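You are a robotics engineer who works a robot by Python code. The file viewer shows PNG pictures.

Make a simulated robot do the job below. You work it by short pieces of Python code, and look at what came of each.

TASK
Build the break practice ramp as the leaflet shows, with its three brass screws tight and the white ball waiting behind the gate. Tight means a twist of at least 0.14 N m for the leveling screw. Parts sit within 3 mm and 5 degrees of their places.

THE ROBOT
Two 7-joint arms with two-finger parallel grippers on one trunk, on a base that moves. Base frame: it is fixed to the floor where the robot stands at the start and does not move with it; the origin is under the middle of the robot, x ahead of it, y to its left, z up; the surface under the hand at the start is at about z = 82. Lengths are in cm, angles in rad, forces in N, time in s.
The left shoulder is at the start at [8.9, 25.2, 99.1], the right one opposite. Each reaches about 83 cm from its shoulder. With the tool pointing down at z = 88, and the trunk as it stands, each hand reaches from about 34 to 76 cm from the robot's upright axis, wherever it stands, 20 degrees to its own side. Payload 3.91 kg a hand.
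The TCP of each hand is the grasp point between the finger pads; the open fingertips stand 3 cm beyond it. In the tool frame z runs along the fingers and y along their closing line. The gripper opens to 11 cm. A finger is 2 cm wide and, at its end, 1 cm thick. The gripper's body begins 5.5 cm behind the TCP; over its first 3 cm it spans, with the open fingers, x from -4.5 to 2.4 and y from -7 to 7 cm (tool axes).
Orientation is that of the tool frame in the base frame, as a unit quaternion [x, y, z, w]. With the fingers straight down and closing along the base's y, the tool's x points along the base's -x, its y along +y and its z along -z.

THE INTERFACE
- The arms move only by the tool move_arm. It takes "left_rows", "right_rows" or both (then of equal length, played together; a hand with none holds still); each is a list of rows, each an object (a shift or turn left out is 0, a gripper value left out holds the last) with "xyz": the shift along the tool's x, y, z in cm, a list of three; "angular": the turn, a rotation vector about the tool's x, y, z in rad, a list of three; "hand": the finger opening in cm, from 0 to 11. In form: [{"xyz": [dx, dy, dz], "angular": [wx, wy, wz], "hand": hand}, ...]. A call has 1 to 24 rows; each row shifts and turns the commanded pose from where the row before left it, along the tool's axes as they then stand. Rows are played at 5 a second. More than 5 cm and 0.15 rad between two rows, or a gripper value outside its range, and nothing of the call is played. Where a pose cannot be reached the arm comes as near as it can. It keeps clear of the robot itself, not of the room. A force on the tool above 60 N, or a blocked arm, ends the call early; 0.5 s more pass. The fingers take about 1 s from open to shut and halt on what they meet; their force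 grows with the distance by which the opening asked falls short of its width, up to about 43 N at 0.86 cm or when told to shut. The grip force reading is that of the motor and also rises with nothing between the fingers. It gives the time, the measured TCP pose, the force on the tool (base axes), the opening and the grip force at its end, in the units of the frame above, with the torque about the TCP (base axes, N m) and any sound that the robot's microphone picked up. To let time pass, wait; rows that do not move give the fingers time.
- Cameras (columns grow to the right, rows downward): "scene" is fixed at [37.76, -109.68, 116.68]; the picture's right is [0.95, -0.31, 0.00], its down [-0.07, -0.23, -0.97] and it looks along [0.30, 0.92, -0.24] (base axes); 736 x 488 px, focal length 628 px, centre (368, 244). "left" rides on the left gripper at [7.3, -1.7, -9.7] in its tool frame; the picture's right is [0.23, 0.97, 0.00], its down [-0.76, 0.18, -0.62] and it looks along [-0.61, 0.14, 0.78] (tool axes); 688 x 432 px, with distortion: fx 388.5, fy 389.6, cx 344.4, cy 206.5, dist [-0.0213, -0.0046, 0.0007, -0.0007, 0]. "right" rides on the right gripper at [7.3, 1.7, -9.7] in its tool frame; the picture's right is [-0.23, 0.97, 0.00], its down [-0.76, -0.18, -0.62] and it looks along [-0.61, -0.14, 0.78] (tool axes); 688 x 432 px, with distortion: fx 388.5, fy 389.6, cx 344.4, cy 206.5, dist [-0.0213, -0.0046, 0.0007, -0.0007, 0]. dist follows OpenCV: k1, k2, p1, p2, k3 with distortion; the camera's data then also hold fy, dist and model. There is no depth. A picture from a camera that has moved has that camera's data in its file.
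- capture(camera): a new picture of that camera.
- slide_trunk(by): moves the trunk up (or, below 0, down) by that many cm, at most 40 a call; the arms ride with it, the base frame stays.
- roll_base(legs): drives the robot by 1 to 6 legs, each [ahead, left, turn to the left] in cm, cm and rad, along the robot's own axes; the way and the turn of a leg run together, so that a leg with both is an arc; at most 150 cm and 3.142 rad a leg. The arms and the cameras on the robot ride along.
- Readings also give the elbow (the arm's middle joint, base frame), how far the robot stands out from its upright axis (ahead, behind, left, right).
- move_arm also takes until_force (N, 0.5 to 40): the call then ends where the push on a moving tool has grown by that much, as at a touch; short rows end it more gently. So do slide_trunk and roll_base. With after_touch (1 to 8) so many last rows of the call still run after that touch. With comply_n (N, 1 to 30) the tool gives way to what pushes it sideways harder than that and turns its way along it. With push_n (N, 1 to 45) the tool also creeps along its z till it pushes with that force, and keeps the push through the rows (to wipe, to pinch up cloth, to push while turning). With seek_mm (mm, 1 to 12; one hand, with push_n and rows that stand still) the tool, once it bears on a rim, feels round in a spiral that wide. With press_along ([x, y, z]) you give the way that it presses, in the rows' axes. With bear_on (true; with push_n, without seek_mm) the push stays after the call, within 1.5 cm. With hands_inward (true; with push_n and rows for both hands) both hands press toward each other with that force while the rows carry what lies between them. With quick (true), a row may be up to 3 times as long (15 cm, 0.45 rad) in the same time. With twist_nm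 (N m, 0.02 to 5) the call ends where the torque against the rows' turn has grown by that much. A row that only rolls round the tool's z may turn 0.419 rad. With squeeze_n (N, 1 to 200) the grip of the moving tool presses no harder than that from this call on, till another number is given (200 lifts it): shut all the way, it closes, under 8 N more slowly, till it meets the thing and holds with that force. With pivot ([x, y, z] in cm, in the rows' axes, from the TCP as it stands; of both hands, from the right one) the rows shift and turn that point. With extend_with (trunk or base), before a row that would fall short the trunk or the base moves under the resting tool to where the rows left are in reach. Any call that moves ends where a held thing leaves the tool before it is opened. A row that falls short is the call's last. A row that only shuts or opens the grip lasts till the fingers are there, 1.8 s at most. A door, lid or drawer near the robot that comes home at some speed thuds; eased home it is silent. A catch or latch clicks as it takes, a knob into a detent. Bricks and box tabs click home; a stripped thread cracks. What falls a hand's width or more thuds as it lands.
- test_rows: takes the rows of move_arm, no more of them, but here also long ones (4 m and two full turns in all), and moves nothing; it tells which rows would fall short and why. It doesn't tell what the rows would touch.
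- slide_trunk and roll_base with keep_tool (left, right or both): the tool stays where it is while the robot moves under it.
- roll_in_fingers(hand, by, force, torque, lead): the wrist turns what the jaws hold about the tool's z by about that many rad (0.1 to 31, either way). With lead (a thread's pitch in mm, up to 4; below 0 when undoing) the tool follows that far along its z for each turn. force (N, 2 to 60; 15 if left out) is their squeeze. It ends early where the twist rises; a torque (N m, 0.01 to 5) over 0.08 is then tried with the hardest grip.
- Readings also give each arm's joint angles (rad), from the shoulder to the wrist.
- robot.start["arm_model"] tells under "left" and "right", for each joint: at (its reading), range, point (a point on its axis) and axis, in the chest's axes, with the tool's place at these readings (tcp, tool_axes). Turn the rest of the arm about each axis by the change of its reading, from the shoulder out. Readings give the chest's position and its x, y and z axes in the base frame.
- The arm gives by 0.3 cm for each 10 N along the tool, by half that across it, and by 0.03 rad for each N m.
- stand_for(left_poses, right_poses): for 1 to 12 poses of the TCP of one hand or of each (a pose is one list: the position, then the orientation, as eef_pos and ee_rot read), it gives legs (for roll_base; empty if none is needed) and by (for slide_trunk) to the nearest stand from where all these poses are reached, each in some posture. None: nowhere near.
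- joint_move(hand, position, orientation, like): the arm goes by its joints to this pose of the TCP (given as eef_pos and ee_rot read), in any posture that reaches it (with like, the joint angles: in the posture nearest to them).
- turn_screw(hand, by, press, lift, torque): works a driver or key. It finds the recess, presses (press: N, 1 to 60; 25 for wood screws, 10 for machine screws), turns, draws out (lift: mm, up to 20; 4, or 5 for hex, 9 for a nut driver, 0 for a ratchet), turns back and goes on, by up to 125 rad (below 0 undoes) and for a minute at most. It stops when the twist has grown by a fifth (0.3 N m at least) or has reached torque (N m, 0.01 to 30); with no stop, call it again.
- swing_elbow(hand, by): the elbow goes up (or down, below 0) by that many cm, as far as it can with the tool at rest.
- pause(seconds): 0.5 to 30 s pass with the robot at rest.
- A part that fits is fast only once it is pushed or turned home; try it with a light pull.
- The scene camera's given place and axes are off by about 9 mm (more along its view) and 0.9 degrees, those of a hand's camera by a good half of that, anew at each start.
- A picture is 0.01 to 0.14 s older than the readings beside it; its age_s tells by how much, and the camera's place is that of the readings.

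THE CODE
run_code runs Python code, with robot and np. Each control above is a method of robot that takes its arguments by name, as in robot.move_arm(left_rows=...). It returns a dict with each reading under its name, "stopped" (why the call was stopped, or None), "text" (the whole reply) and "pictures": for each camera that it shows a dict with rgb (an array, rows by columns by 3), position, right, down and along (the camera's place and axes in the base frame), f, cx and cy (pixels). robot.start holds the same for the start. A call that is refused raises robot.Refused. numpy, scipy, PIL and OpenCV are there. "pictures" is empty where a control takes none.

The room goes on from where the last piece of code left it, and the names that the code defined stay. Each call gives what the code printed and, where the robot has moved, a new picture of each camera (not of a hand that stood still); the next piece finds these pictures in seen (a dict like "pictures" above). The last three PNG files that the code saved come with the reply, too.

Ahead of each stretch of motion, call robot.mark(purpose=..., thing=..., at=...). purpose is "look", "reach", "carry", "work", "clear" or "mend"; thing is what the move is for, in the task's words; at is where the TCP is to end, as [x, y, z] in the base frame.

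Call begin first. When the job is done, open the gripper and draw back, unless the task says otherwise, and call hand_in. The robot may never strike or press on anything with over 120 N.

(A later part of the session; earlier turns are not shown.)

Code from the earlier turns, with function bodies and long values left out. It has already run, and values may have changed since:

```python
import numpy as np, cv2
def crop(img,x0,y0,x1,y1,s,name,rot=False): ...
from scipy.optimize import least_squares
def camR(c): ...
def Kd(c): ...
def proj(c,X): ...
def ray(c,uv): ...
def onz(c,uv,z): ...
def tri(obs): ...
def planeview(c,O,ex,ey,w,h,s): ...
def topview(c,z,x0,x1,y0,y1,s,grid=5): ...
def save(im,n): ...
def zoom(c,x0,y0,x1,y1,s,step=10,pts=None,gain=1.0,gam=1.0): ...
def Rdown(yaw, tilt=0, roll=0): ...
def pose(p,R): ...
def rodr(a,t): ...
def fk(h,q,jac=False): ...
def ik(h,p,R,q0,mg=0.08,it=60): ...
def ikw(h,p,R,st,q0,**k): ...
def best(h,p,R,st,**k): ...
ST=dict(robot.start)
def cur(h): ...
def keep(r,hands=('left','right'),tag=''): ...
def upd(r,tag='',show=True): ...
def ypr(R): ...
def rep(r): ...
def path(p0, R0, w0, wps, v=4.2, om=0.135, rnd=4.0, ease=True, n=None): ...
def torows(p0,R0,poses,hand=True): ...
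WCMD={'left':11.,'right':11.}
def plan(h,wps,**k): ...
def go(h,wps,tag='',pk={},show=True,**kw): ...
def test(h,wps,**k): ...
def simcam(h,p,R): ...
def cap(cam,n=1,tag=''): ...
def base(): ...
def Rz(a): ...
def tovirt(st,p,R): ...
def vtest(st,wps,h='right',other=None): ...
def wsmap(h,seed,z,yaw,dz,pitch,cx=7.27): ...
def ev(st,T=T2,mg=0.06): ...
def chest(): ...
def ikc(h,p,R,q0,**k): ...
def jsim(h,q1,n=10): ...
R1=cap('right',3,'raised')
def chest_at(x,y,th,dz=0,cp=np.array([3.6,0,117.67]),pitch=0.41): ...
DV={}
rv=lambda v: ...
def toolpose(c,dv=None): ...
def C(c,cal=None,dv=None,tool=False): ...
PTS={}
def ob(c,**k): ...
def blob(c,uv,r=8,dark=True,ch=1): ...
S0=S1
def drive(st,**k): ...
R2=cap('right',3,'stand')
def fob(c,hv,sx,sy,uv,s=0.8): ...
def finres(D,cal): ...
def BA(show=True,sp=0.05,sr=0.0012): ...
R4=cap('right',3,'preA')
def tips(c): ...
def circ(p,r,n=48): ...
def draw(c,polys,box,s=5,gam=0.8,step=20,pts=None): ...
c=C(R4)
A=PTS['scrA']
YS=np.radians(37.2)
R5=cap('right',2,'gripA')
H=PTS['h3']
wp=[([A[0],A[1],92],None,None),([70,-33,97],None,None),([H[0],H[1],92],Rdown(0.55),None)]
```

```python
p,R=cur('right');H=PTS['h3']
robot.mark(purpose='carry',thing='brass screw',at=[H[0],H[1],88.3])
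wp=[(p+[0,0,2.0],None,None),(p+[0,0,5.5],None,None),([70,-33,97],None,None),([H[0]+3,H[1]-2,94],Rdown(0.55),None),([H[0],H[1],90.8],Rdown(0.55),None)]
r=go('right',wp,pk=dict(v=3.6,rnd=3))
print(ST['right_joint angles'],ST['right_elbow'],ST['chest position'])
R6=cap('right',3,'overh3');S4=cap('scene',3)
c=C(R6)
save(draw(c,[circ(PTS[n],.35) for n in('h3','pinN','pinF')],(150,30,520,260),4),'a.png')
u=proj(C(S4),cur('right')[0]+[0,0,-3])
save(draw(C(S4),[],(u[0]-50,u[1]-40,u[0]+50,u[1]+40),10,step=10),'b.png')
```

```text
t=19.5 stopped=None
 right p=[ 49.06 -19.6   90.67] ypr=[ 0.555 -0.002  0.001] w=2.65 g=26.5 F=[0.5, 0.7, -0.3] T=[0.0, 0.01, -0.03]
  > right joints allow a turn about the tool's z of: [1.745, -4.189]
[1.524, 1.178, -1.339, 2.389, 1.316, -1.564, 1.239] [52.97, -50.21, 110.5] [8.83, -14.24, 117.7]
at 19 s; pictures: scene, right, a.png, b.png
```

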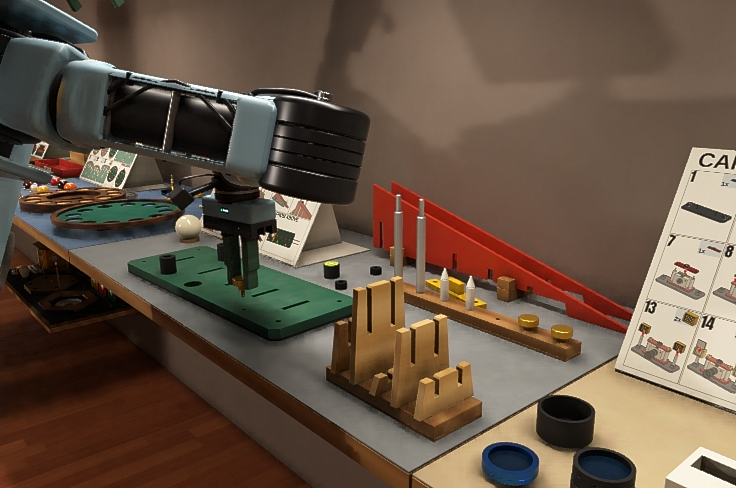

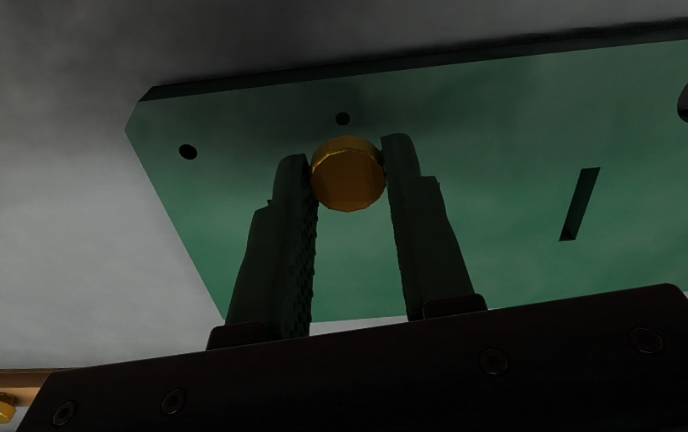

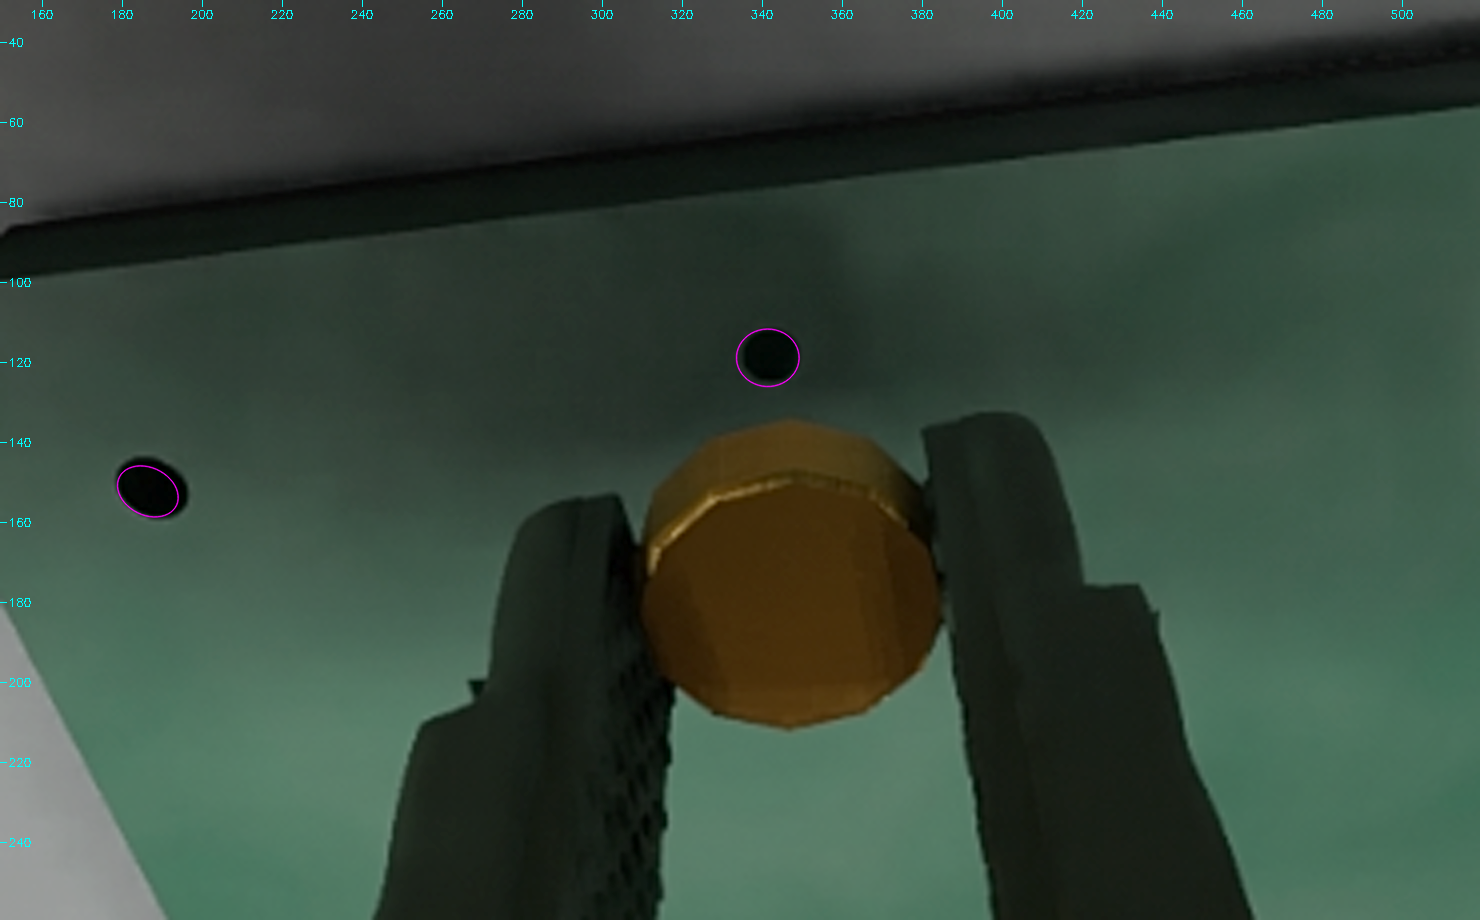

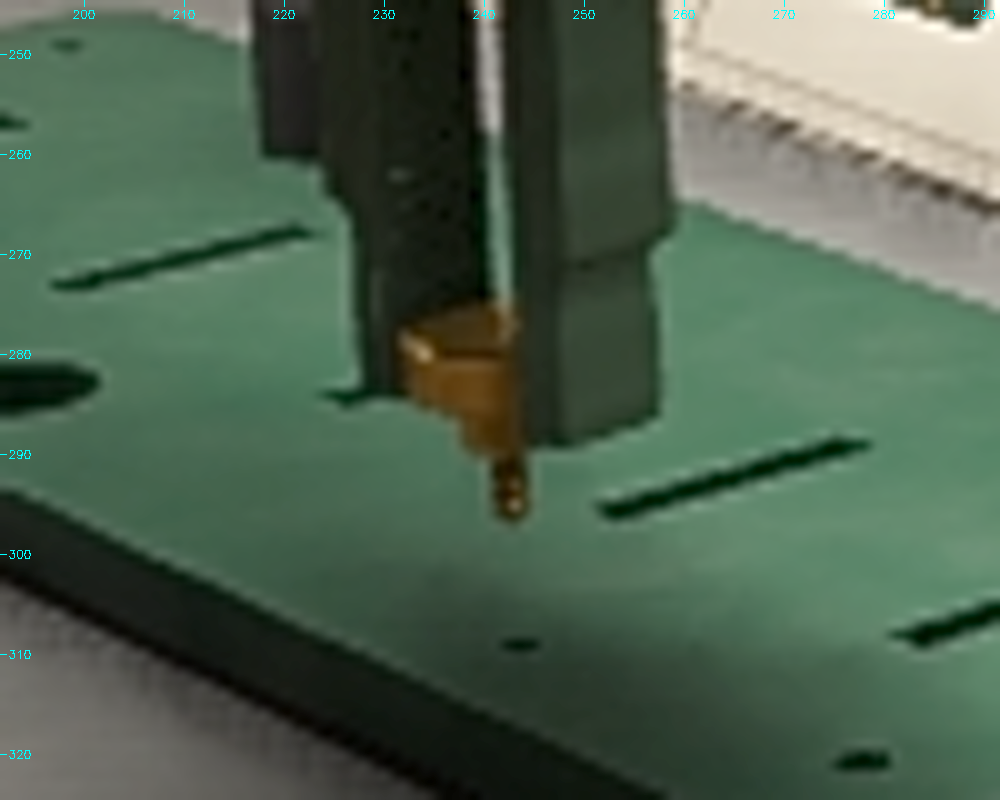

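```python
from scipy.ndimage import map_coordinates, gaussian_filter
def seg(a,b,n=12,m=0.08):
    t=np.linspace(m,1-m,n)[:,None]; return np.array(a,float)*(1-t)+np.array(b,float)*t
def arc(p,r,a0,a1,n=16):
    t=np.linspace(a0,a1,n); return np.array(p,float)+np.c_[r*np.cos(t),r*np.sin(t),0*t]
def edgefit(views,model,x0,sig,ks=(6,3,2),verbose=True):
    # views: list of cams; model(x,i)-> list of polylines seen in view i
    x=np.array(x0,float);x0=x.copy();sig=np.array(sig,float)
    ims=[gaussian_filter((c['rgb']/255.)**0.8,(0.6,0.6,0)) for c in views]
    for k in ks:
        T=[]
        for i,c in enumerate(views):
            uv=[proj(c,P_) for P_ in model(x,i)]
            tg=np.concatenate([np.gradient(u,axis=0) for u in uv]);uv=np.concatenate(uv)
            nr=np.c_[-tg[:,1],tg[:,0]];nr/=np.linalg.norm(nr,axis=1)[:,None]+1e-9
            s=np.arange(-k-.5,k+.51,0.25); Q=np.nan_to_num(uv[:,None]+nr[:,None]*s[None,:,None],nan=-50)
            v=np.stack([map_coordinates(ims[i][...,ch],[Q[...,1],Q[...,0]],order=1,mode='nearest') for ch in range(3)],-1)
            g=np.linalg.norm(v[:,4:]-v[:,:-4],axis=2); ss=s[2:-2]
            j=np.argmax(g*np.exp(-(ss/(1.5*k))**2),1); ar=np.arange(len(j))
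            w=np.maximum(g-0.6*g[ar,j][:,None],0)*(np.abs(ss[None]-ss[j][:,None])<=1.5)
            off=(w*ss).sum(1)/(w.sum(1)+1e-9)
            H_,W_=c['rgb'].shape[:2]
            ok=(g[ar,j]>0.015)&(uv[:,0]>2)&(uv[:,0]<W_-3)&(uv[:,1]>2)&(uv[:,1]<H_-3)
            T.append((uv+nr*off[:,None],nr,ok))
        def f(x):
            r=[]
            for i,c in enumerate(views):
                uv=proj(c,np.concatenate(model(x,i))); t,nr,ok=T[i]
                r.append(np.nan_to_num(((uv-t)*nr).sum(1)[ok])/0.5)
            return np.concatenate(r+[(x-x0)/sig])
        s_=least_squares(f,x,loss='cauchy',f_scale=1.5,x_scale=sig);x=s_.x
    rr=s_.fun[:-len(x)]*.5
    if verbose: print('edgefit',x,'med px %.2f'%np.median(np.abs(rr)),'out %.2f'%np.mean(np.abs(rr)>1.2),'n',len(rr))
    return x
def fithole(c,p,r,ks=(6,3,2),a0=0,a1=2*np.pi):
    x=edgefit([c],lambda x,i:[arc([x[0],x[1],p[2]],x[2],a0,a1,32)],[p[0],p[1],r],[.5,.5,.08],ks); return np.array([x[0],x[1],p[2]]),x[2]
def heldscrew(c,zt):
    ct=C(c,tool=True)
    m=lambda x,i:[arc([x[0],x[1],zt+0.08],x[2],np.pi-1.0,np.pi+1.0),arc([x[0],x[1],zt+0.93],x[2],-0.75,1.1)]
    x=edgefit([ct],m,[0,0,1.38],[.3,.3,.02]); return x,draw(ct,m(x,0),(280,100,420,240),5)
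ob(R6,h3=blob(R6,(342,118),11),pinN=blob(R6,(188,152),13))
BA(['h3','pinN']);print(DV[R6['id']])
sx,im=heldscrew(R6,1.75);save(im,'a.png')
c=C(R6);hp,hr=fithole(c,PTS['h3'],.3)
tp,tR=toolpose(R6); tip=tp+tR@[sx[0],sx[1],4.6]
print('tip',tip,'hole',hp,'corr',hp-tip)
```

```text
right [ 0.643 -0.085  0.412] [ -7.648 -11.785   2.355] sd [0.045 0.029 0.099] [1.575 1.605 1.534]
left [-0.169 -0.082 -0.421] [ 4.866 -6.597  1.046] sd [0.254 0.243 0.341] [5.121 5.466 5.016]
scene [ 0.596 -0.274  0.604] [ -8.876  11.554 -15.425] sd [0.288 0.204 0.365] [3.622 3.663 2.917]
h3       [ 48.961 -19.839  84.013] sd [0.08 0.05 0.17] 7:0.4 1:0.2 6:0.1 14:0.0
pinN     [ 52.889 -26.283  83.986] sd [0.08 0.05 0.14] 7:0.1 1:0.1 6:0.4 14:0.1
cost 22.8 n 73 fin [-0.2  1.   0.1 -0.2 -0.4  0.4  0.6 -0.1 -0.1 -0.1 -0.3  0.5 -0.2  0.1 -0.6 -0.1 -0.7 -0.4 -0.7  0.2 -0.8  0.3  1. ]
[ 0.015 -0.011  0.011 -0.    -0.     0.   ]
edgefit [13.836  0.     1.38 ] med px 0.00 out 0.00 n 32
edgefit [ 48.967 -19.836   0.318] med px 0.04 out 0.00 n 32
tip [ 37.307 -26.904  86.107] hole [ 48.967 -19.836  84.013] corr [11.659  7.069 -2.094]
at 19 s; pictures: a.png
```

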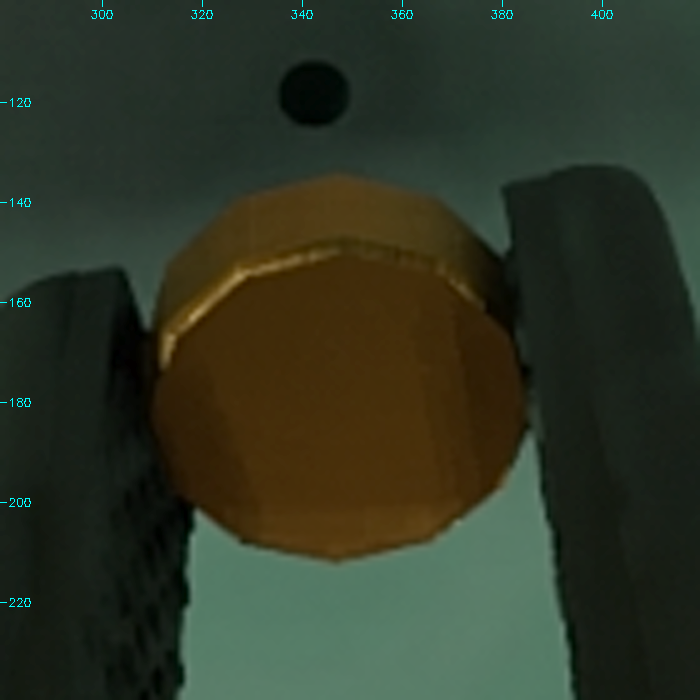

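```python
def edgefit(views,model,x0,sig,ks=(6,3,2),verbose=True):
    x=np.array(x0,float);x0=x.copy();sig=np.array(sig,float)
    ims=[gaussian_filter((c['rgb']/255.)**0.8,(0.6,0.6,0)) for c in views]
    for k in ks:
        T=[]
        for i,c in enumerate(views):
            uv=[proj(c,P_) for P_ in model(x,i)]
            tg=np.concatenate([np.gradient(u,axis=0) for u in uv]);uv=np.concatenate(uv)
            nr=np.c_[-tg[:,1],tg[:,0]];nr/=np.linalg.norm(nr,axis=1)[:,None]+1e-9
            s=np.arange(-k-.5,k+.51,0.25); Q=np.nan_to_num(uv[:,None]+nr[:,None]*s[None,:,None],nan=-50)
            v=np.stack([map_coordinates(ims[i][...,ch],[Q[...,1],Q[...,0]],order=1,mode='nearest') for ch in range(3)],-1)
            g=np.linalg.norm(v[:,4:]-v[:,:-4],axis=2); ss=s[2:-2]
            j=np.argmax(g*np.exp(-(ss/(1.5*k))**2),1); ar=np.arange(len(j))
            w=np.maximum(g-0.6*g[ar,j][:,None],0)*(np.abs(ss[None]-ss[j][:,None])<=1.5)
            off=(w*ss).sum(1)/(w.sum(1)+1e-9)
            H_,W_=c['rgb'].shape[:2]
            ok=(g[ar,j]>0.015)&(uv[:,0]>2)&(uv[:,0]<W_-3)&(uv[:,1]>2)&(uv[:,1]<H_-3)
            T.append((uv+nr*off[:,None],nr,ok))
        def f(x):
            return np.concatenate([((proj(c,np.concatenate(model(x,i)))-T[i][0])*T[i][1]).sum(1)[T[i][2]] for i,c in enumerate(views)])
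        for it in range(6):
            rr=f(x);J=np.array([(f(x+np.eye(len(x))[j]*sig[j]*1e-2)-rr)/1e-2 for j in range(len(x))]).T
            sc=max(0.7,k/2/(1+it)); w=1/(1+(rr/sc)**2)/0.7**2
            Hh=J.T@(J*w[:,None])+np.eye(len(x))
            x=x-sig*np.linalg.solve(Hh,J.T@(w*rr)+(x-x0)/sig)
    rr=f(x)
    if verbose: print('edgefit',x,'sd',np.sqrt(np.diag(np.linalg.inv(Hh)))*sig,'med px %.2f'%np.median(np.abs(rr)),'out %.2f'%np.mean(np.abs(rr)>1.2),'n',len(rr))
    return x
sx,im=heldscrew(R6,1.75);save(im,'a.png')
c=C(R6);hp,hr=fithole(c,PTS['h3'],.3)
tp,tR=toolpose(R6); tip=tp+tR@[sx[0],sx[1],4.6]
print('tip',tip,'hole',hp,'corr',hp-tip)
```

```text
edgefit [ 0.162 -0.008  1.358] sd [0.007 0.01  0.006] med px 0.23 out 0.00 n 32
edgefit [ 48.967 -19.836   0.318] sd [0.008 0.008 0.006] med px 0.04 out 0.00 n 32
tip [ 48.933 -19.706  86.081] hole [ 48.967 -19.836  84.013] corr [ 0.033 -0.13  -2.068]
at 19 s; pictures: a.png
```

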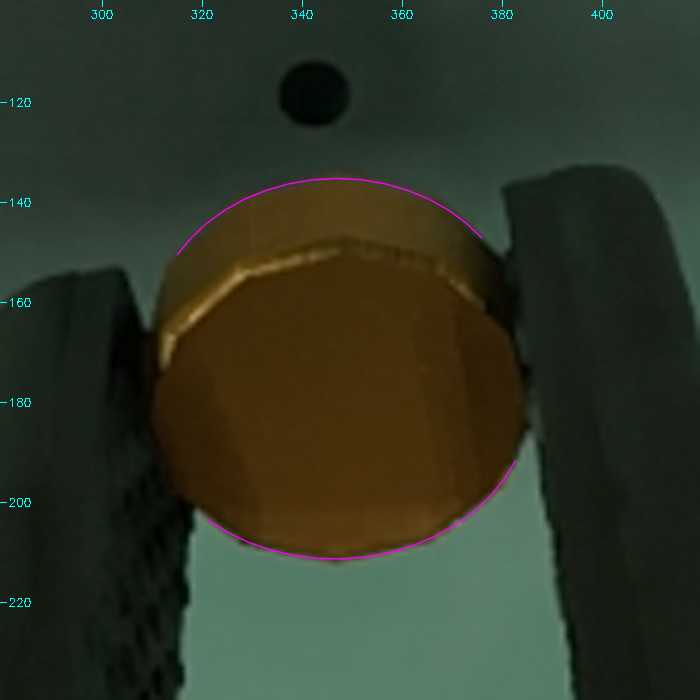

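```python
p,R=cur('right');d=hp-tip
r=go('right',[(p+[d[0],d[1],-1.0],None,None),(p+[d[0],d[1],-3.3],None,None)],pk=dict(v=0.4,rnd=0.3),until_force=4)
p1,_=cur('right');print('tip z',p1[2]-4.6,'moved',p1-p)
R7=cap('right',2);S5=cap('scene',3)
u=proj(C(S5),p1+[0,0,-3]);save(draw(C(S5),[circ(PTS['h3'],.3)],(u[0]-40,u[1]-30,u[0]+40,u[1]+30),10,step=10),'b.png')
```

```text
t=21.6 stopped=stopped in row 8 (right hand): the force on the tool changed by as much as was asked; the commanded pose now lies on the row's line, as far along as the tool got
 right p=[ 48.98 -20.04  88.82] ypr=[ 0.555 -0.002  0.001] w=2.65 g=27.1 F=[-0.1, -0.5, 0.0] T=[-0.01, -0.01, 0.0]
  > right joints allow a turn about the tool's z of: [1.745, -4.189]
  > stopped in row 8 (right hand): the force on the tool changed by as much as was asked; the commanded pose now lies on the row's line, as far along as the tool got
tip z 84.22 moved [-0.08 -0.44 -1.85]
at 22 s; pictures: scene, right, b.png
```

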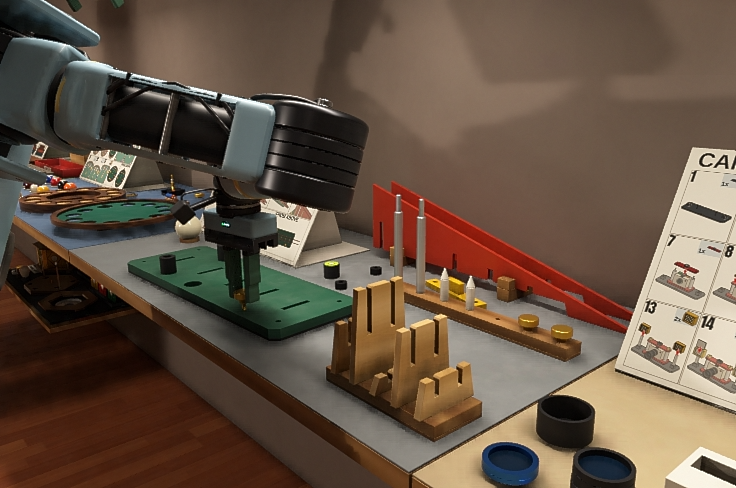

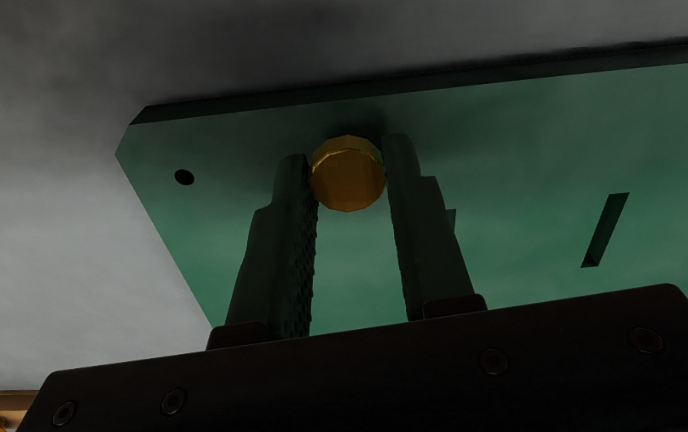

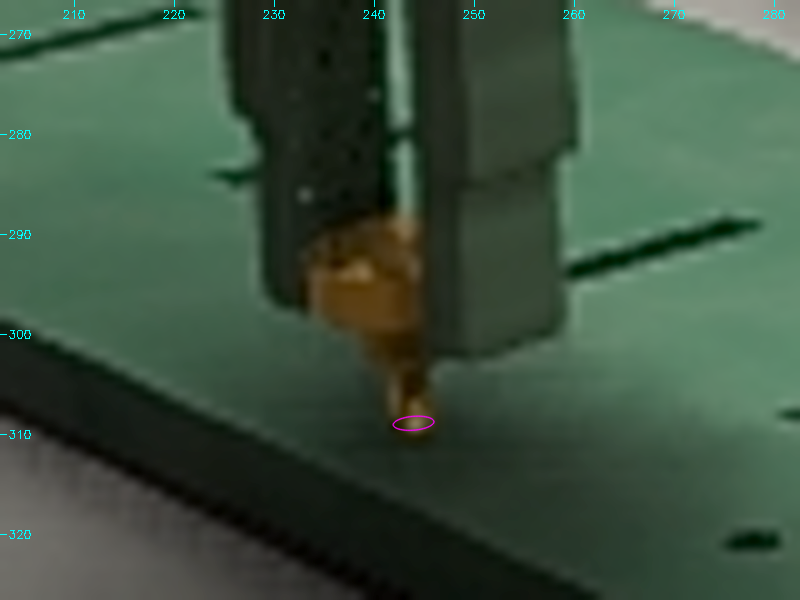

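```python
O=(PTS['pinN']+PTS['pinF'])/2;O[2]=84.0
d=PTS['pinF']-PTS['pinN'];PL=np.array([O[0],O[1],84.0,np.arctan2(d[1],d[0])]);print(PL)
def W(l,pl=None):
    pl=PL if pl is None else pl; return np.asarray(l,float)@Rz(pl[3]).T+pl[:3]
def Lc(w,pl=None):
    pl=PL if pl is None else pl; return (np.asarray(w,float)-pl[:3])@Rz(pl[3])
for n in('pinN','pinF','h3','h2','s3','s4','s5','sockF'):print(n,Lc(PTS[n]))
for n,uv in[('h1',(143.7,261)),('h2',(198.2,249)),('pocket',(192.4,283.3)),('s2',(210,270.3)),('s1far',(193,256.7)),('s2far',(222,267.7))]:print(n,Lc(onz(C(S0),uv,84)))
print('sockN',Lc(onz(C(S0),(167,255.8),87)))
for uv in[(421.5,153),(429.5,147.7),(447,186.3),(455,181.7),(345,134.5),(344,149),(424,238),(439,239.5),(593,45),(604.5,37.7),(610,92),(621.5,86)]:print(uv,Lc(onz(C(1),uv,84)))
for uv in[(247,44),(258,52.5),(628.5,28),(641.5,18)]:print(uv,Lc(onz(C(R2),uv,84)))
```

```text
[ 58.141 -23.825  84.      0.438]
pinN [-5.798  0.    -0.014]
pinF [5.798 0.    0.032]
h3 [-6.626  7.501  0.013]
h2 [ 5.631 42.908  0.203]
s3 [-0.173 19.479  0.058]
s4 [-0.051 11.539  0.004]
s5 [-0.068  3.494  0.019]
sockF [ 5.658 32.977  3.082]
h1 [-5.832 43.231  0.   ]
h2 [ 5.955 43.687  0.   ]
pocket [-6.    24.212  0.   ]
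s2 [-0.    28.767  0.   ]
s1far [ 2.33  39.203  0.   ]
s2far [ 2.399 28.638  0.   ]
sockN [-5.778 33.272  3.   ]
(421.5, 153) [-2.495  3.074  0.   ]
(429.5, 147.7) [-2.52  3.96  0.  ]
(447, 186.3) [2.461 3.062 0.   ]
(455, 181.7) [2.462 3.968 0.   ]
(345, 134.5) [-8.531 -1.352  0.   ]
(344, 149) [-7.402 -2.362  0.   ]
(424, 238) [ 7.194 -2.467  0.   ]
(439, 239.5) [ 8.467 -1.266  0.   ]
(593, 45) [-2.511 19.055  0.   ]
(604.5, 37.7) [-2.517 19.966  0.   ]
(610, 92) [ 2.437 19.039  0.   ]
(621.5, 86) [ 2.498 19.991  0.   ]
(247, 44) [ 7.358 -2.538  0.   ]
(258, 52.5) [ 8.47  -1.397  0.   ]
(628.5, 28) [ 8.391 44.343  0.   ]
(641.5, 18) [ 7.29  45.532  0.   ]
at 22 s; pictures: none, as the robot has not moved
```

```python
SL=[39.0,28.5,19.5,11.5,3.5]
HOLES={'pinN':(-5.8,0,.42),'pinF':(5.8,0,.42),'h3':(-6.6,7.5,.318),'h1':(-5.8,43.0,.318),'h2':(5.7,43.0,.318),'pocket':(-6,24.1,1.35)}
def plate_edges(skip=(),known=True):
    E=[]
    ol=[(-8.5,-1.3),(-7.3,-2.5),(7.3,-2.5),(8.5,-1.3),(8.5,44.3),(7.3,45.5),(-7.3,45.5),(-8.5,44.3),(-8.5,-1.3)]
    for a,b in zip(ol[:-1],ol[1:]):
        L=np.hypot(a[0]-b[0],a[1]-b[1]); E.append(seg([*a,0],[*b,0],max(3,int(L*1.0)),min(.2,.3/L)))
    for i,y in enumerate(SL):
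        if 's%d'%(i+1) in skip: continue
        for s in(-1,1):
            E.append(seg([-2.5,y+s*.46,0],[2.5,y+s*.46,0],8));E.append(seg([s*2.5,y-.46,0],[s*2.5,y+.46,0],4,.2))
    for n,(x,y,r_) in HOLES.items():
        if n not in skip: E.append(arc([x,y,0],r_,0,2*np.pi*15/16,16))
    return E
def boxhit(o,P_,lo,hi):
    d=P_-o
    with np.errstate(divide='ignore',invalid='ignore'):
        t0=(np.array(lo)-o)/d;t1=(np.array(hi)-o)/d
    tn=np.minimum(t0,t1).max(1);tf=np.maximum(t0,t1).min(1)
    return (tn<tf)&(tn<0.985)&(tf>0)
def handboxes(w,m=0.15):
    B=[([-4.5,-7.5,-12],[2.6,7.5,-5.3])]
    for s in(-1,1):
        for th,z0,z1 in((1.15,-6,3.0),(1.75,-6,0.3),(2.3,-6,-3.8)):
            y=sorted([s*(w/2-m),s*(w/2+th+m)]); B.append(([-1.05-m,y[0],z0],[1.05+m,y[1],z1+m]))
    return B
OCC=[]  # boxes in plate frame
def visible(c,Pw,held=(),occ=True):
    ok=np.ones(len(Pw),bool)
    if c['cam']!='scene':
        tp,tR=toolpose(c); o=tR.T@(c['position']-tp); Pt=(Pw-tp)@tR
        for lo,hi in handboxes(c['w'])+list(held): ok&=~boxhit(o,Pt,lo,hi)
    if occ:
        for lo,hi in OCC: ok&=~boxhit(Lc(c['position']),Lc(Pw),lo,hi)
    uv=proj(c,Pw);H_,W_=c['rgb'].shape[:2]
    return ok&(uv[:,0]>3)&(uv[:,0]<W_-4)&(uv[:,1]>3)&(uv[:,1]<H_-4)
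def visparts(c,polys,held=(),occ=True):
    out=[]
    for P_ in polys:
        ok=visible(c,P_,held,occ); idx=np.where(ok)[0]
        for g in np.split(idx,np.where(np.diff(idx)>1)[0]+1):
            if len(g)>=2: out.append(P_[g])
    return out
SKIP=['h1','h2','pocket','s1','s2']
def platefix(v,held=(),extra=(),sp=(.12,.12,.06),sr=.0015,ks=(6,3,2),name='a.png'):
    DV.pop(v['id'],None); c=C(v); E=visparts(c,[W(e) for e in plate_edges(SKIP)+list(extra)],held); tp=v['tp']
    m=lambda x,i:[(e-tp-x[:3])@rv(x[3:])+tp for e in E]
    x=edgefit([c],m,np.zeros(6),list(sp)+[sr]*3,ks); DV[v['id']]=x
    if name: save(draw(C(v),E,(0,0,688,340),2,step=0,gam=.7),name)
    return toolpose(v)
# refine the plate pose on the early views
vs=[C(1),C(R1),C(R2),C(R6)];hs=[(),(),(),[([-1.6,-1.6,1.6],[1.8,1.6,3])]]
Es=[[Lc(e) for e in visparts(c,[W(e) for e in plate_edges(SKIP)],h)] for c,h in zip(vs,hs)]
PL=edgefit(vs,lambda x,i:[W(e,x) for e in Es[i]],PL,[.1,.1,.02,.005],(3,2))
HS=[([-1.6,-1.6,1.6],[1.8,1.6,3])]
for v,n in((R6,'a.png'),(R7,'b.png')):
    tp,tR=platefix(v,HS,name=n); sx,_=heldscrew(v,1.75); print('tip local',Lc(tp+tR@[sx[0],sx[1],4.6]))
```

```text
edgefit [ 58.137 -23.816  84.      0.439] sd [0.006 0.005 0.008 0.   ] med px 0.19 out 0.00 n 492
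edgefit [ 0.017 -0.01   0.019 -0.001  0.    -0.   ] sd [0.011 0.013 0.012 0.001 0.001 0.001] med px 0.11 out 0.00 n 90
edgefit [ 0.162 -0.008  1.358] sd [0.007 0.01  0.006] med px 0.23 out 0.00 n 32
tip local [-6.584  7.631  2.09 ]
edgefit [ 0.118  0.014 -0.072 -0.001  0.    -0.   ] sd [0.012 0.015 0.012 0.001 0.001 0.001] med px 0.13 out 0.00 n 74
edgefit [ 0.169 -0.009  1.361] sd [0.007 0.011 0.006] med px 0.27 out 0.00 n 32
tip local [-6.751  7.244  0.148]
at 22 s; pictures: a.png, b.png
```

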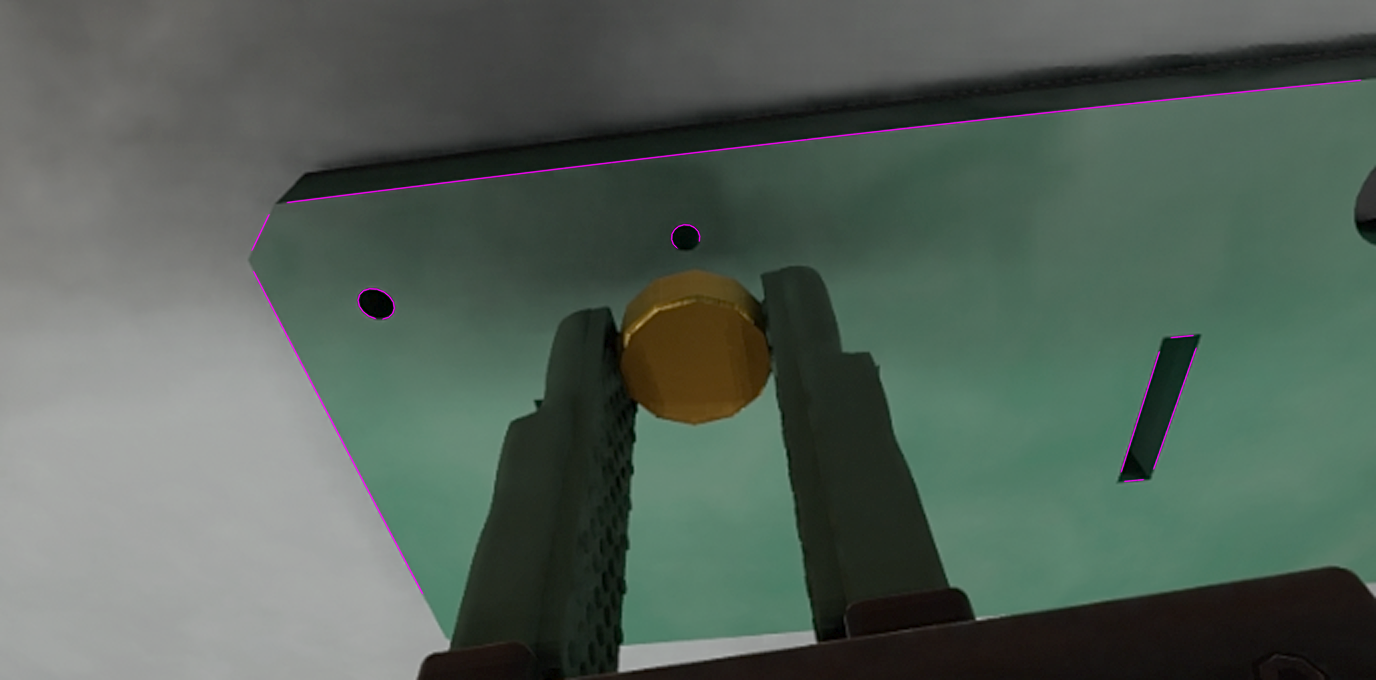

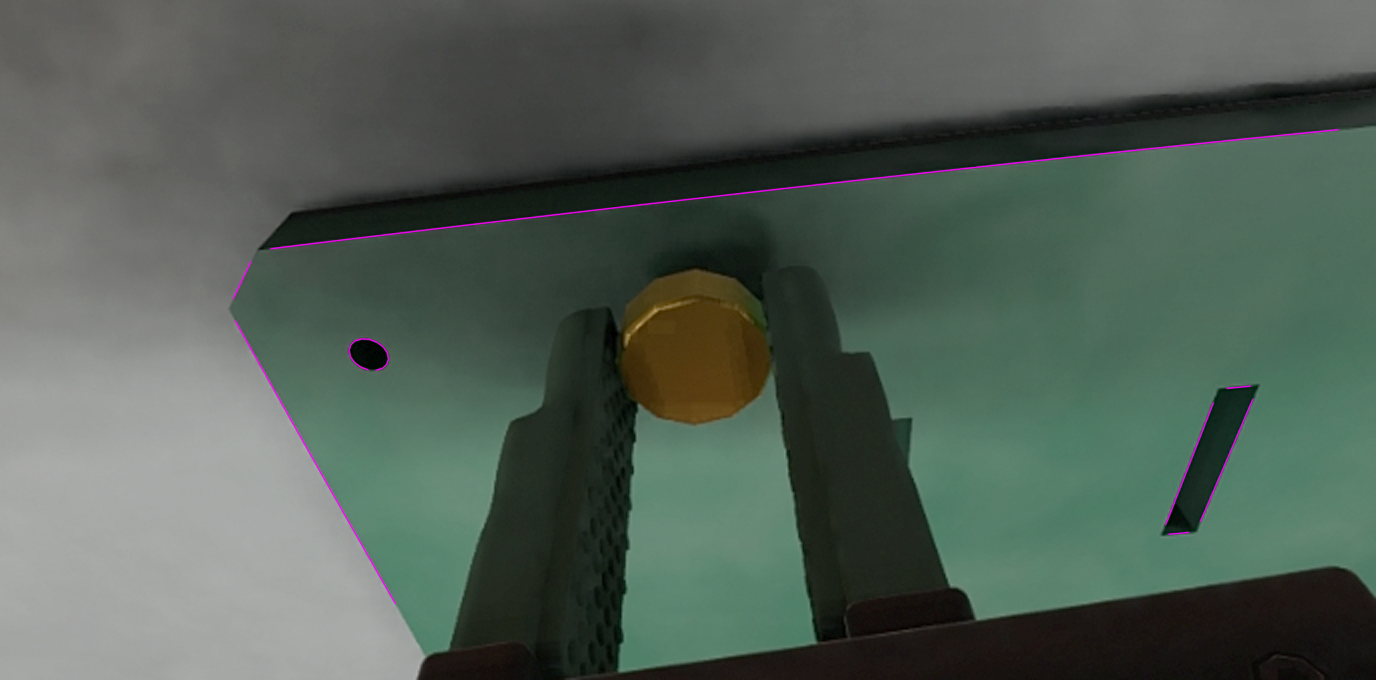

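```python
def nudge(dl,h='right',n=2,rot=None,**kw):
    p,R=cur(h); d=Rz(PL[3])@np.array(dl,float); a=np.zeros(3) if rot is None else R.T@Rz(PL[3])@np.array(rot,float)
    rows=[{'xyz':list(map(float,R.T@d/n)),'angular':list(map(float,a/n))} for _ in range(n)]
    return upd(robot.move_arm(**{h+'_rows':rows},**kw))
def screwtip(zt=1.75,hs=HS):
    v=cap('right',2); tp,tR=platefix(v,hs,name=None); sx,_=heldscrew(v,zt); t=Lc(tp+tR@[sx[0],sx[1],zt+2.85]); print('tip local',t); return t
r=nudge([0.15,0.26,0.03]); t=screwtip()
```

```text
t=22.2 stopped=None
 right p=[ 49.08 -19.86  88.88] ypr=[ 0.555 -0.002  0.001] w=2.65 g=27.2 F=[-0.6, -0.4, -0.4] T=[-0.01, 0.03, 0.0]
  > right joints allow a turn about the tool's z of: [1.745, -4.189]
edgefit [ 0.095  0.079 -0.11  -0.001  0.001 -0.001] sd [0.011 0.015 0.011 0.001 0.001 0.001] med px 0.12 out 0.00 n 74
edgefit [ 0.17  -0.008  1.361] sd [0.007 0.011 0.006] med px 0.25 out 0.00 n 32
tip local [-6.577  7.434  0.171]
at 22 s; pictures: scene
```

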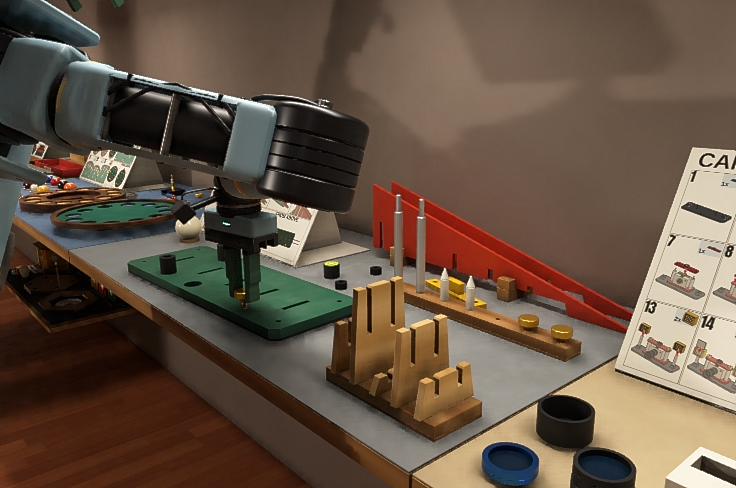

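```python
p,R=cur('right'); dl=Rz(PL[3])@np.array([-0.02,0.05,0])
rows=[{'xyz':list(map(float,R.T@(dl+[0,0,-.1])))}]+[{'xyz':[0,0,0.15]}]*9
r=upd(robot.move_arm(right_rows=rows,until_force=5)); t=screwtip()
```

```text
t=24.1 stopped=stopped in row 7 (right hand): the force on the tool changed by as much as was asked; the commanded pose now lies on the row's line, as far along as the tool got
 right p=[ 49.1  -19.79  88.04] ypr=[ 0.555 -0.002  0.001] w=2.65 g=26.6 F=[0.2, 0.4, 0.6] T=[0.01, 0.01, -0.01]
  > right joints allow a turn about the tool's z of: [1.745, -4.189]
  > stopped in row 7 (right hand): the force on the tool changed by as much as was asked; the commanded pose now lies on the row's line, as far along as the tool got
edgefit [ 0.025  0.042 -0.073 -0.     0.    -0.   ] sd [0.011 0.015 0.011 0.001 0.001 0.001] med px 0.10 out 0.00 n 69
edgefit [ 0.184 -0.005  1.358] sd [0.007 0.011 0.006] med px 0.25 out 0.00 n 32
tip local [-6.621  7.488 -0.632]
at 24 s; pictures: scene, right
```

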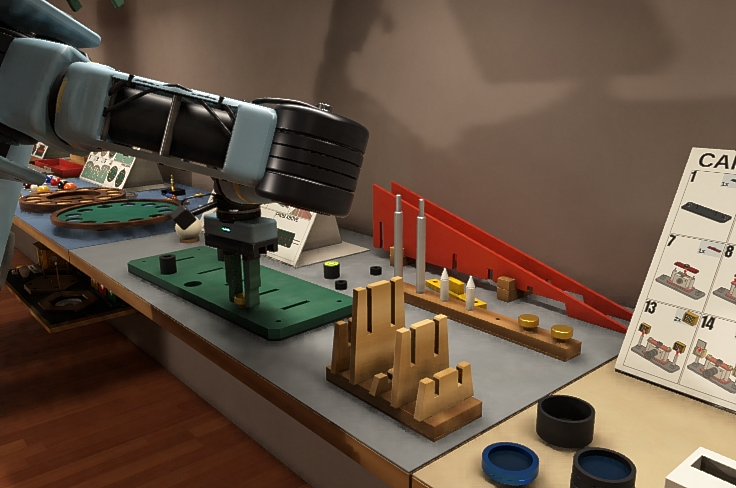

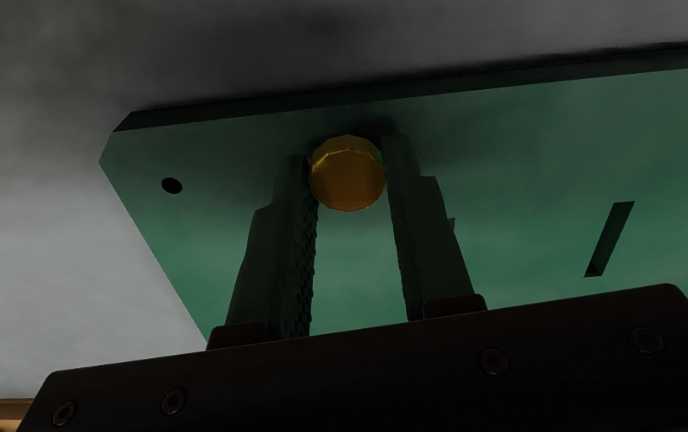

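```python
robot.mark(purpose='work',thing='brass screw',at=[48.97,-19.84,87.4])
r=upd(robot.move_arm(right_rows=[{'hand':3.3},{'xyz':[0.17,0,0.05]}]));WCMD['right']=3.3
def headz(v,hole,z0,hs=()):
    tp,tR=platefix(v,[([-1.6,-1.6,1.0],[1.8,1.6,3.4])],name=None); c=C(v); yaw=ypr(tR)[0]
    m=lambda x,i:[arc([x[0],x[1],x[2]-.08],1.36,yaw-.9,yaw+.9),arc([x[0],x[1],x[2]-.93],1.36,yaw+np.pi-.9,yaw+np.pi+.7)]
    H=W([*hole[:2],0]); x=edgefit([c],m,[H[0],H[1],z0],[.01,.01,.4],(9,4,2))
    print('head top',x[2]-84,'tool->hole',tR.T@(np.array([H[0],H[1],x[2]])-tp)); save(draw(c,m(x,0),(260,80,440,260),4),'a.png'); return x[2]
z0=headz(cap('right',2),HOLES['h3'],86.2)
r=upd(robot.roll_in_fingers(hand='right',by=6.28,force=15,torque=0.19,lead=1.0))
z1=headz(cap('right',2),HOLES['h3'],z0-.15)
```

```text
t=24.9 stopped=None
 right p=[ 49.1  -19.79  88.04] ypr=[ 0.555 -0.002  0.001] w=3.27 g=0.0 F=[-0.3, 0.4, -1.0] T=[0.0, -0.03, -0.02]
  > right joints allow a turn about the tool's z of: [1.745, -4.189]
edgefit [ 0.029  0.051 -0.069 -0.     0.    -0.   ] sd [0.011 0.015 0.011 0.001 0.001 0.001] med px 0.10 out 0.00 n 69
edgefit [ 48.975 -19.835  86.206] sd [0.009 0.008 0.017] med px 0.21 out 0.00 n 32
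head top 2.2062205298778537 tool->hole [0.176 0.001 1.765]
t=50.0 stopped=None
 right p=[ 48.92 -19.88  87.8 ] ypr=[ 0.553 -0.004 -0.001] w=4.17 g=0.0 F=[0.8, 0.4, -0.6] T=[0.02, 0.01, 0.02]
  > left_mean force: [0.2, 0.1, -0.03]
  > right_mean force: [-0.02, 0.14, -0.13]
  > fingers rolled: 6.283
  > strokes: 3
edgefit [ 0.06   0.034  0.036 -0.    -0.     0.   ] sd [0.011 0.015 0.011 0.001 0.001 0.001] med px 0.09 out 0.00 n 67
edgefit [ 48.975 -19.834  86.107] sd [0.009 0.008 0.016] med px 0.28 out 0.00 n 32
head top 2.1066111187282957 tool->hole [-0.011  0.016  1.73 ]
at 50 s; pictures: scene, right, a.png
```

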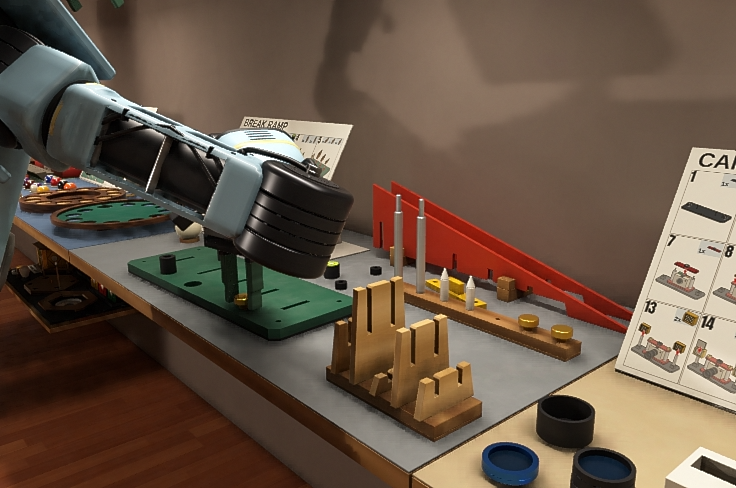

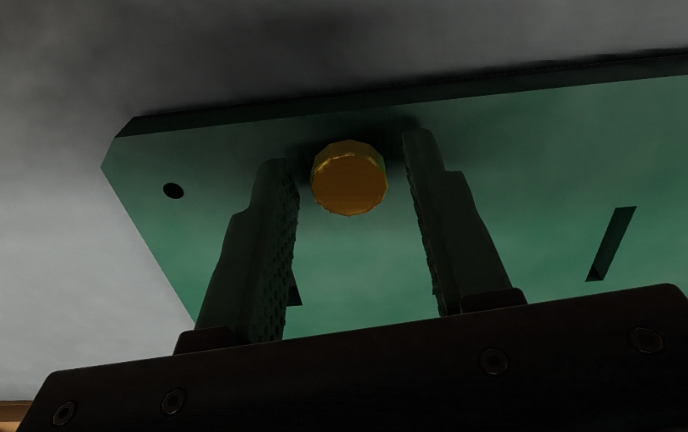

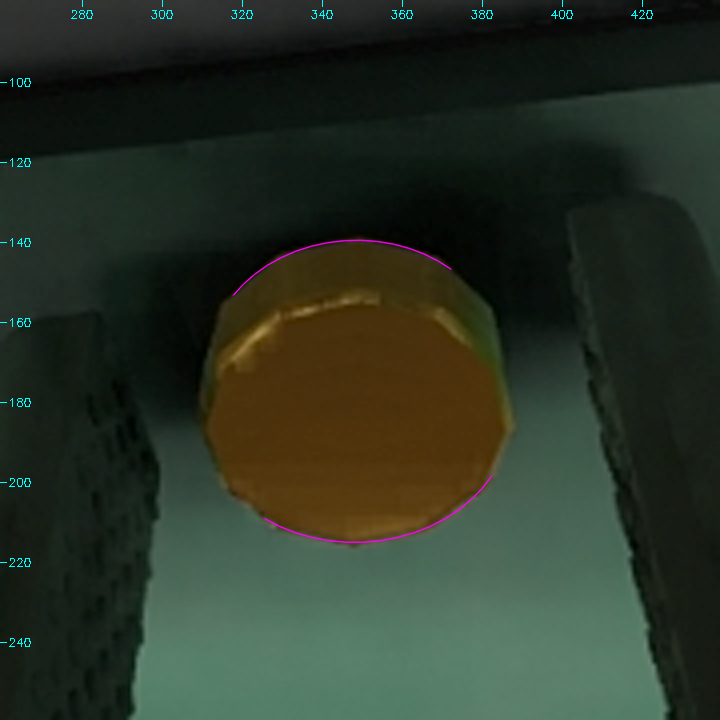

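```python
print(r['text'])
S6=cap('scene',3)
for n,a,b in[('tallFarTop',(395.5,277.5),(247,218)),('tallNearTop',(359,288.7),(215.7,190)),('rib3near',(340,321.5),(244.5,154.5))]:
    print(n,*tri([(C(S0),a),(C(R1),b)]))
save(np.hstack([zoom(S0,310,260,500,450,3),zoom(S6,310,260,500,450,3)]),'a.png')
print(np.abs(S0['rgb'][280:440,340:480].astype(int)-S6['rgb'][280:440,340:480]).mean())
```

```text
time: 50.0
left_eef_pos: [29.22, 32.69, 134.15]
left_ee_rot: [-0.357, 0.886, 0.11, 0.275]
left_wrist_force: [0.0, -0.5, 1.4]
left_mean force: [0.2, 0.1, -0.03]
left_torque: [0.01, 0.0, -0.02]
left_gripper_width: 10.98
left_grasp_force: 0.0
left_joint angles: [2.485, 0.801, -1.145, 1.777, -1.62, 2.007, -2.065]
left_elbow: [1.12, 37.77, 130.01]
right_eef_pos: [48.92, -19.88, 87.8]
right_ee_rot: [-0.273, 0.962, -0.001, -0.002]
right_wrist_force: [0.8, 0.4, -0.6]
right_mean force: [-0.02, 0.14, -0.13]
right_torque: [0.02, 0.01, 0.02]
right_gripper_width: 4.17
right_grasp_force: 0.0
right_joint angles: [1.072, 1.098, -0.923, 2.37, 1.171, -1.698, 1.164]
right_elbow: [50.77, -50.48, 104.24]
trunk travel left (down, up): [-43.0, 8.5]
robot x, y, heading: [5.76, -16.21, 0.603]
stands out: [50.5, 28.0, 54.9, 61.0]
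chest position: [8.9, -14.05, 117.56]
chest axes: [[0.7548, 0.5195, -0.4004], [-0.567, 0.8237, 0.0], [0.3299, 0.227, 0.9163]]
fingers rolled: 6.283
strokes: 3
tallFarTop [ 63.652 -44.778  94.813] [array([-0.2,  0.2]), array([0. , 0.2])]
tallNearTop [ 58.515 -46.841  94.71 ] [array([-0.1,  0.1]), array([0. , 0.1])]
rib3near [ 57.202 -43.493  89.739] [array([-0.,  0.]), array([0., 0.])]
6.288988095238095
at 50 s; pictures: a.png
```

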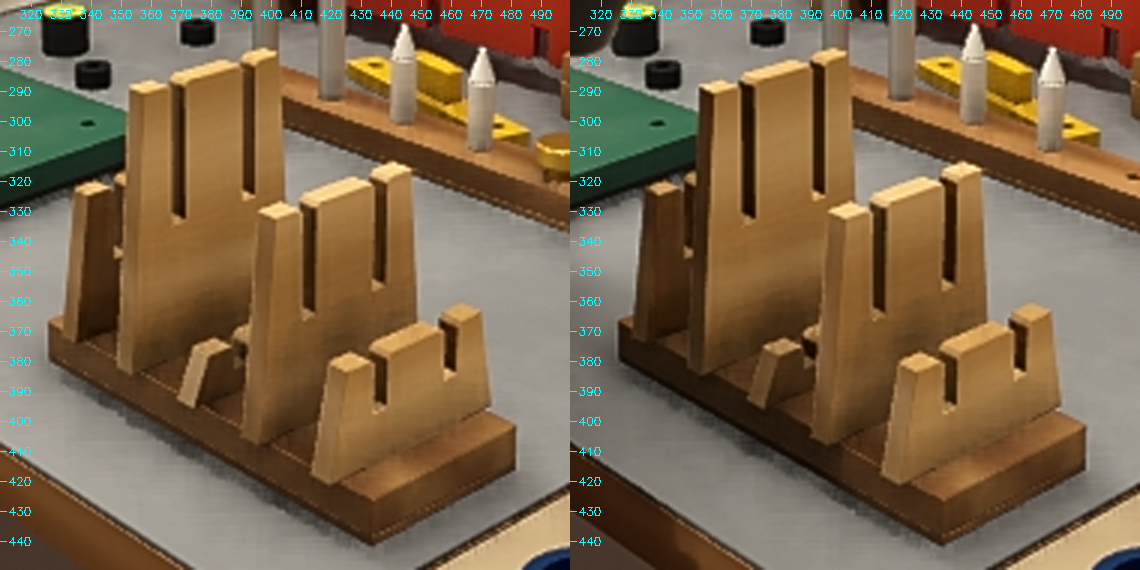

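```python
def swivel(h,q,step,n):
    q=np.array(q);p,R=fk(h,q);c,Rc=chest();out=[];prev=None
    for i in range(n):
        _,_,J,ps=fk(h,q,True); nv=np.linalg.svd(J*np.array([1,1,1,20,20,20])[:,None])[2][-1]
        if prev is None:
            e2=fk(h,q+nv*1e-3,True)[3][3]; nv*=np.sign((Rc@(e2-ps[3]))[2])*np.sign(step)
        else: nv*=np.sign(nv@prev)
        prev=nv; q,_=ik(h,p,R,q+nv*abs(step),mg=-1); out.append((q,c+Rc@fk(h,q,True)[3][3]))
    return out
for q,e in swivel('right',ST['right_joint angles'],-0.15,10): print(q,e,np.linalg.norm(e-[58.5,-46.8,94.7]).round(1))
```

```text
[ 0.986  1.064 -0.821  2.37   1.15  -1.749  1.141] [ 50.095 -50.314 102.702] 12.1
[ 0.906  1.023 -0.723  2.37   1.125 -1.805  1.115] [ 49.287 -50.064 101.068] 11.7
[ 0.833  0.973 -0.629  2.37   1.095 -1.866  1.083] [ 48.347 -49.669  99.315] 11.5
[ 0.767  0.915 -0.541  2.37   1.06  -1.932  1.046] [ 47.269 -49.098  97.474] 11.8
[ 0.711  0.85  -0.46   2.37   1.018 -2.     1.003] [ 46.062 -48.329  95.594] 12.6
[ 0.665  0.779 -0.387  2.37   0.969 -2.07   0.952] [ 44.75  -47.355  93.744] 13.8
[ 0.627  0.704 -0.322  2.37   0.913 -2.138  0.894] [ 43.368 -46.193  91.991] 15.4
[ 0.598  0.629 -0.264  2.37   0.85  -2.203  0.829] [ 41.958 -44.872  90.393] 17.2
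[ 0.576  0.554 -0.213  2.37   0.779 -2.263  0.758] [ 40.558 -43.435  88.985] 19.1
[ 0.56   0.481 -0.168  2.37   0.703 -2.317  0.68 ] [ 39.2   -41.926  87.785] 21.1
at 50 s; pictures: none, as the robot has not moved
```

```python
r=upd(robot.roll_in_fingers(hand='right',by=31,force=15,torque=0.19,lead=1.0))
print(ST['right_joint angles'],ST['right_elbow'])
z1=headz(cap('right',2),HOLES['h3'],85.65)
```

```text
t=125.1 stopped=the twist at the wrist rose to the torque asked for
 right p=[ 48.86 -19.91  87.53] ypr=[ 1.619 -0.007 -0.007] w=4.17 g=0.1 F=[0.0, 0.2, 0.2] T=[0.01, -0.02, 0.0]
  > left_mean force: [0.09, 0.11, 0.2]
  > right_mean force: [0.03, 0.3, -0.09]
  > fingers rolled: 18.658
  > strokes: 9
  > stopped: the twist at the wrist rose to the torque asked for
[0.951, 1.045, -0.792, 2.37, 1.121, -1.772, 0.072] [49.86, -50.28, 101.99]
edgefit [ 0.104  0.108  0.043  0.    -0.     0.   ] sd [0.009 0.011 0.018 0.001 0.001 0.001] med px 0.21 out 0.00 n 58
edgefit [ 48.978 -19.828  85.763] sd [0.008 0.009 0.017] med px 0.40 out 0.00 n 32
head top 1.7625996772217718 tool->hole [0.018 0.004 1.81 ]
at 125 s; pictures: scene, right, a.png
```

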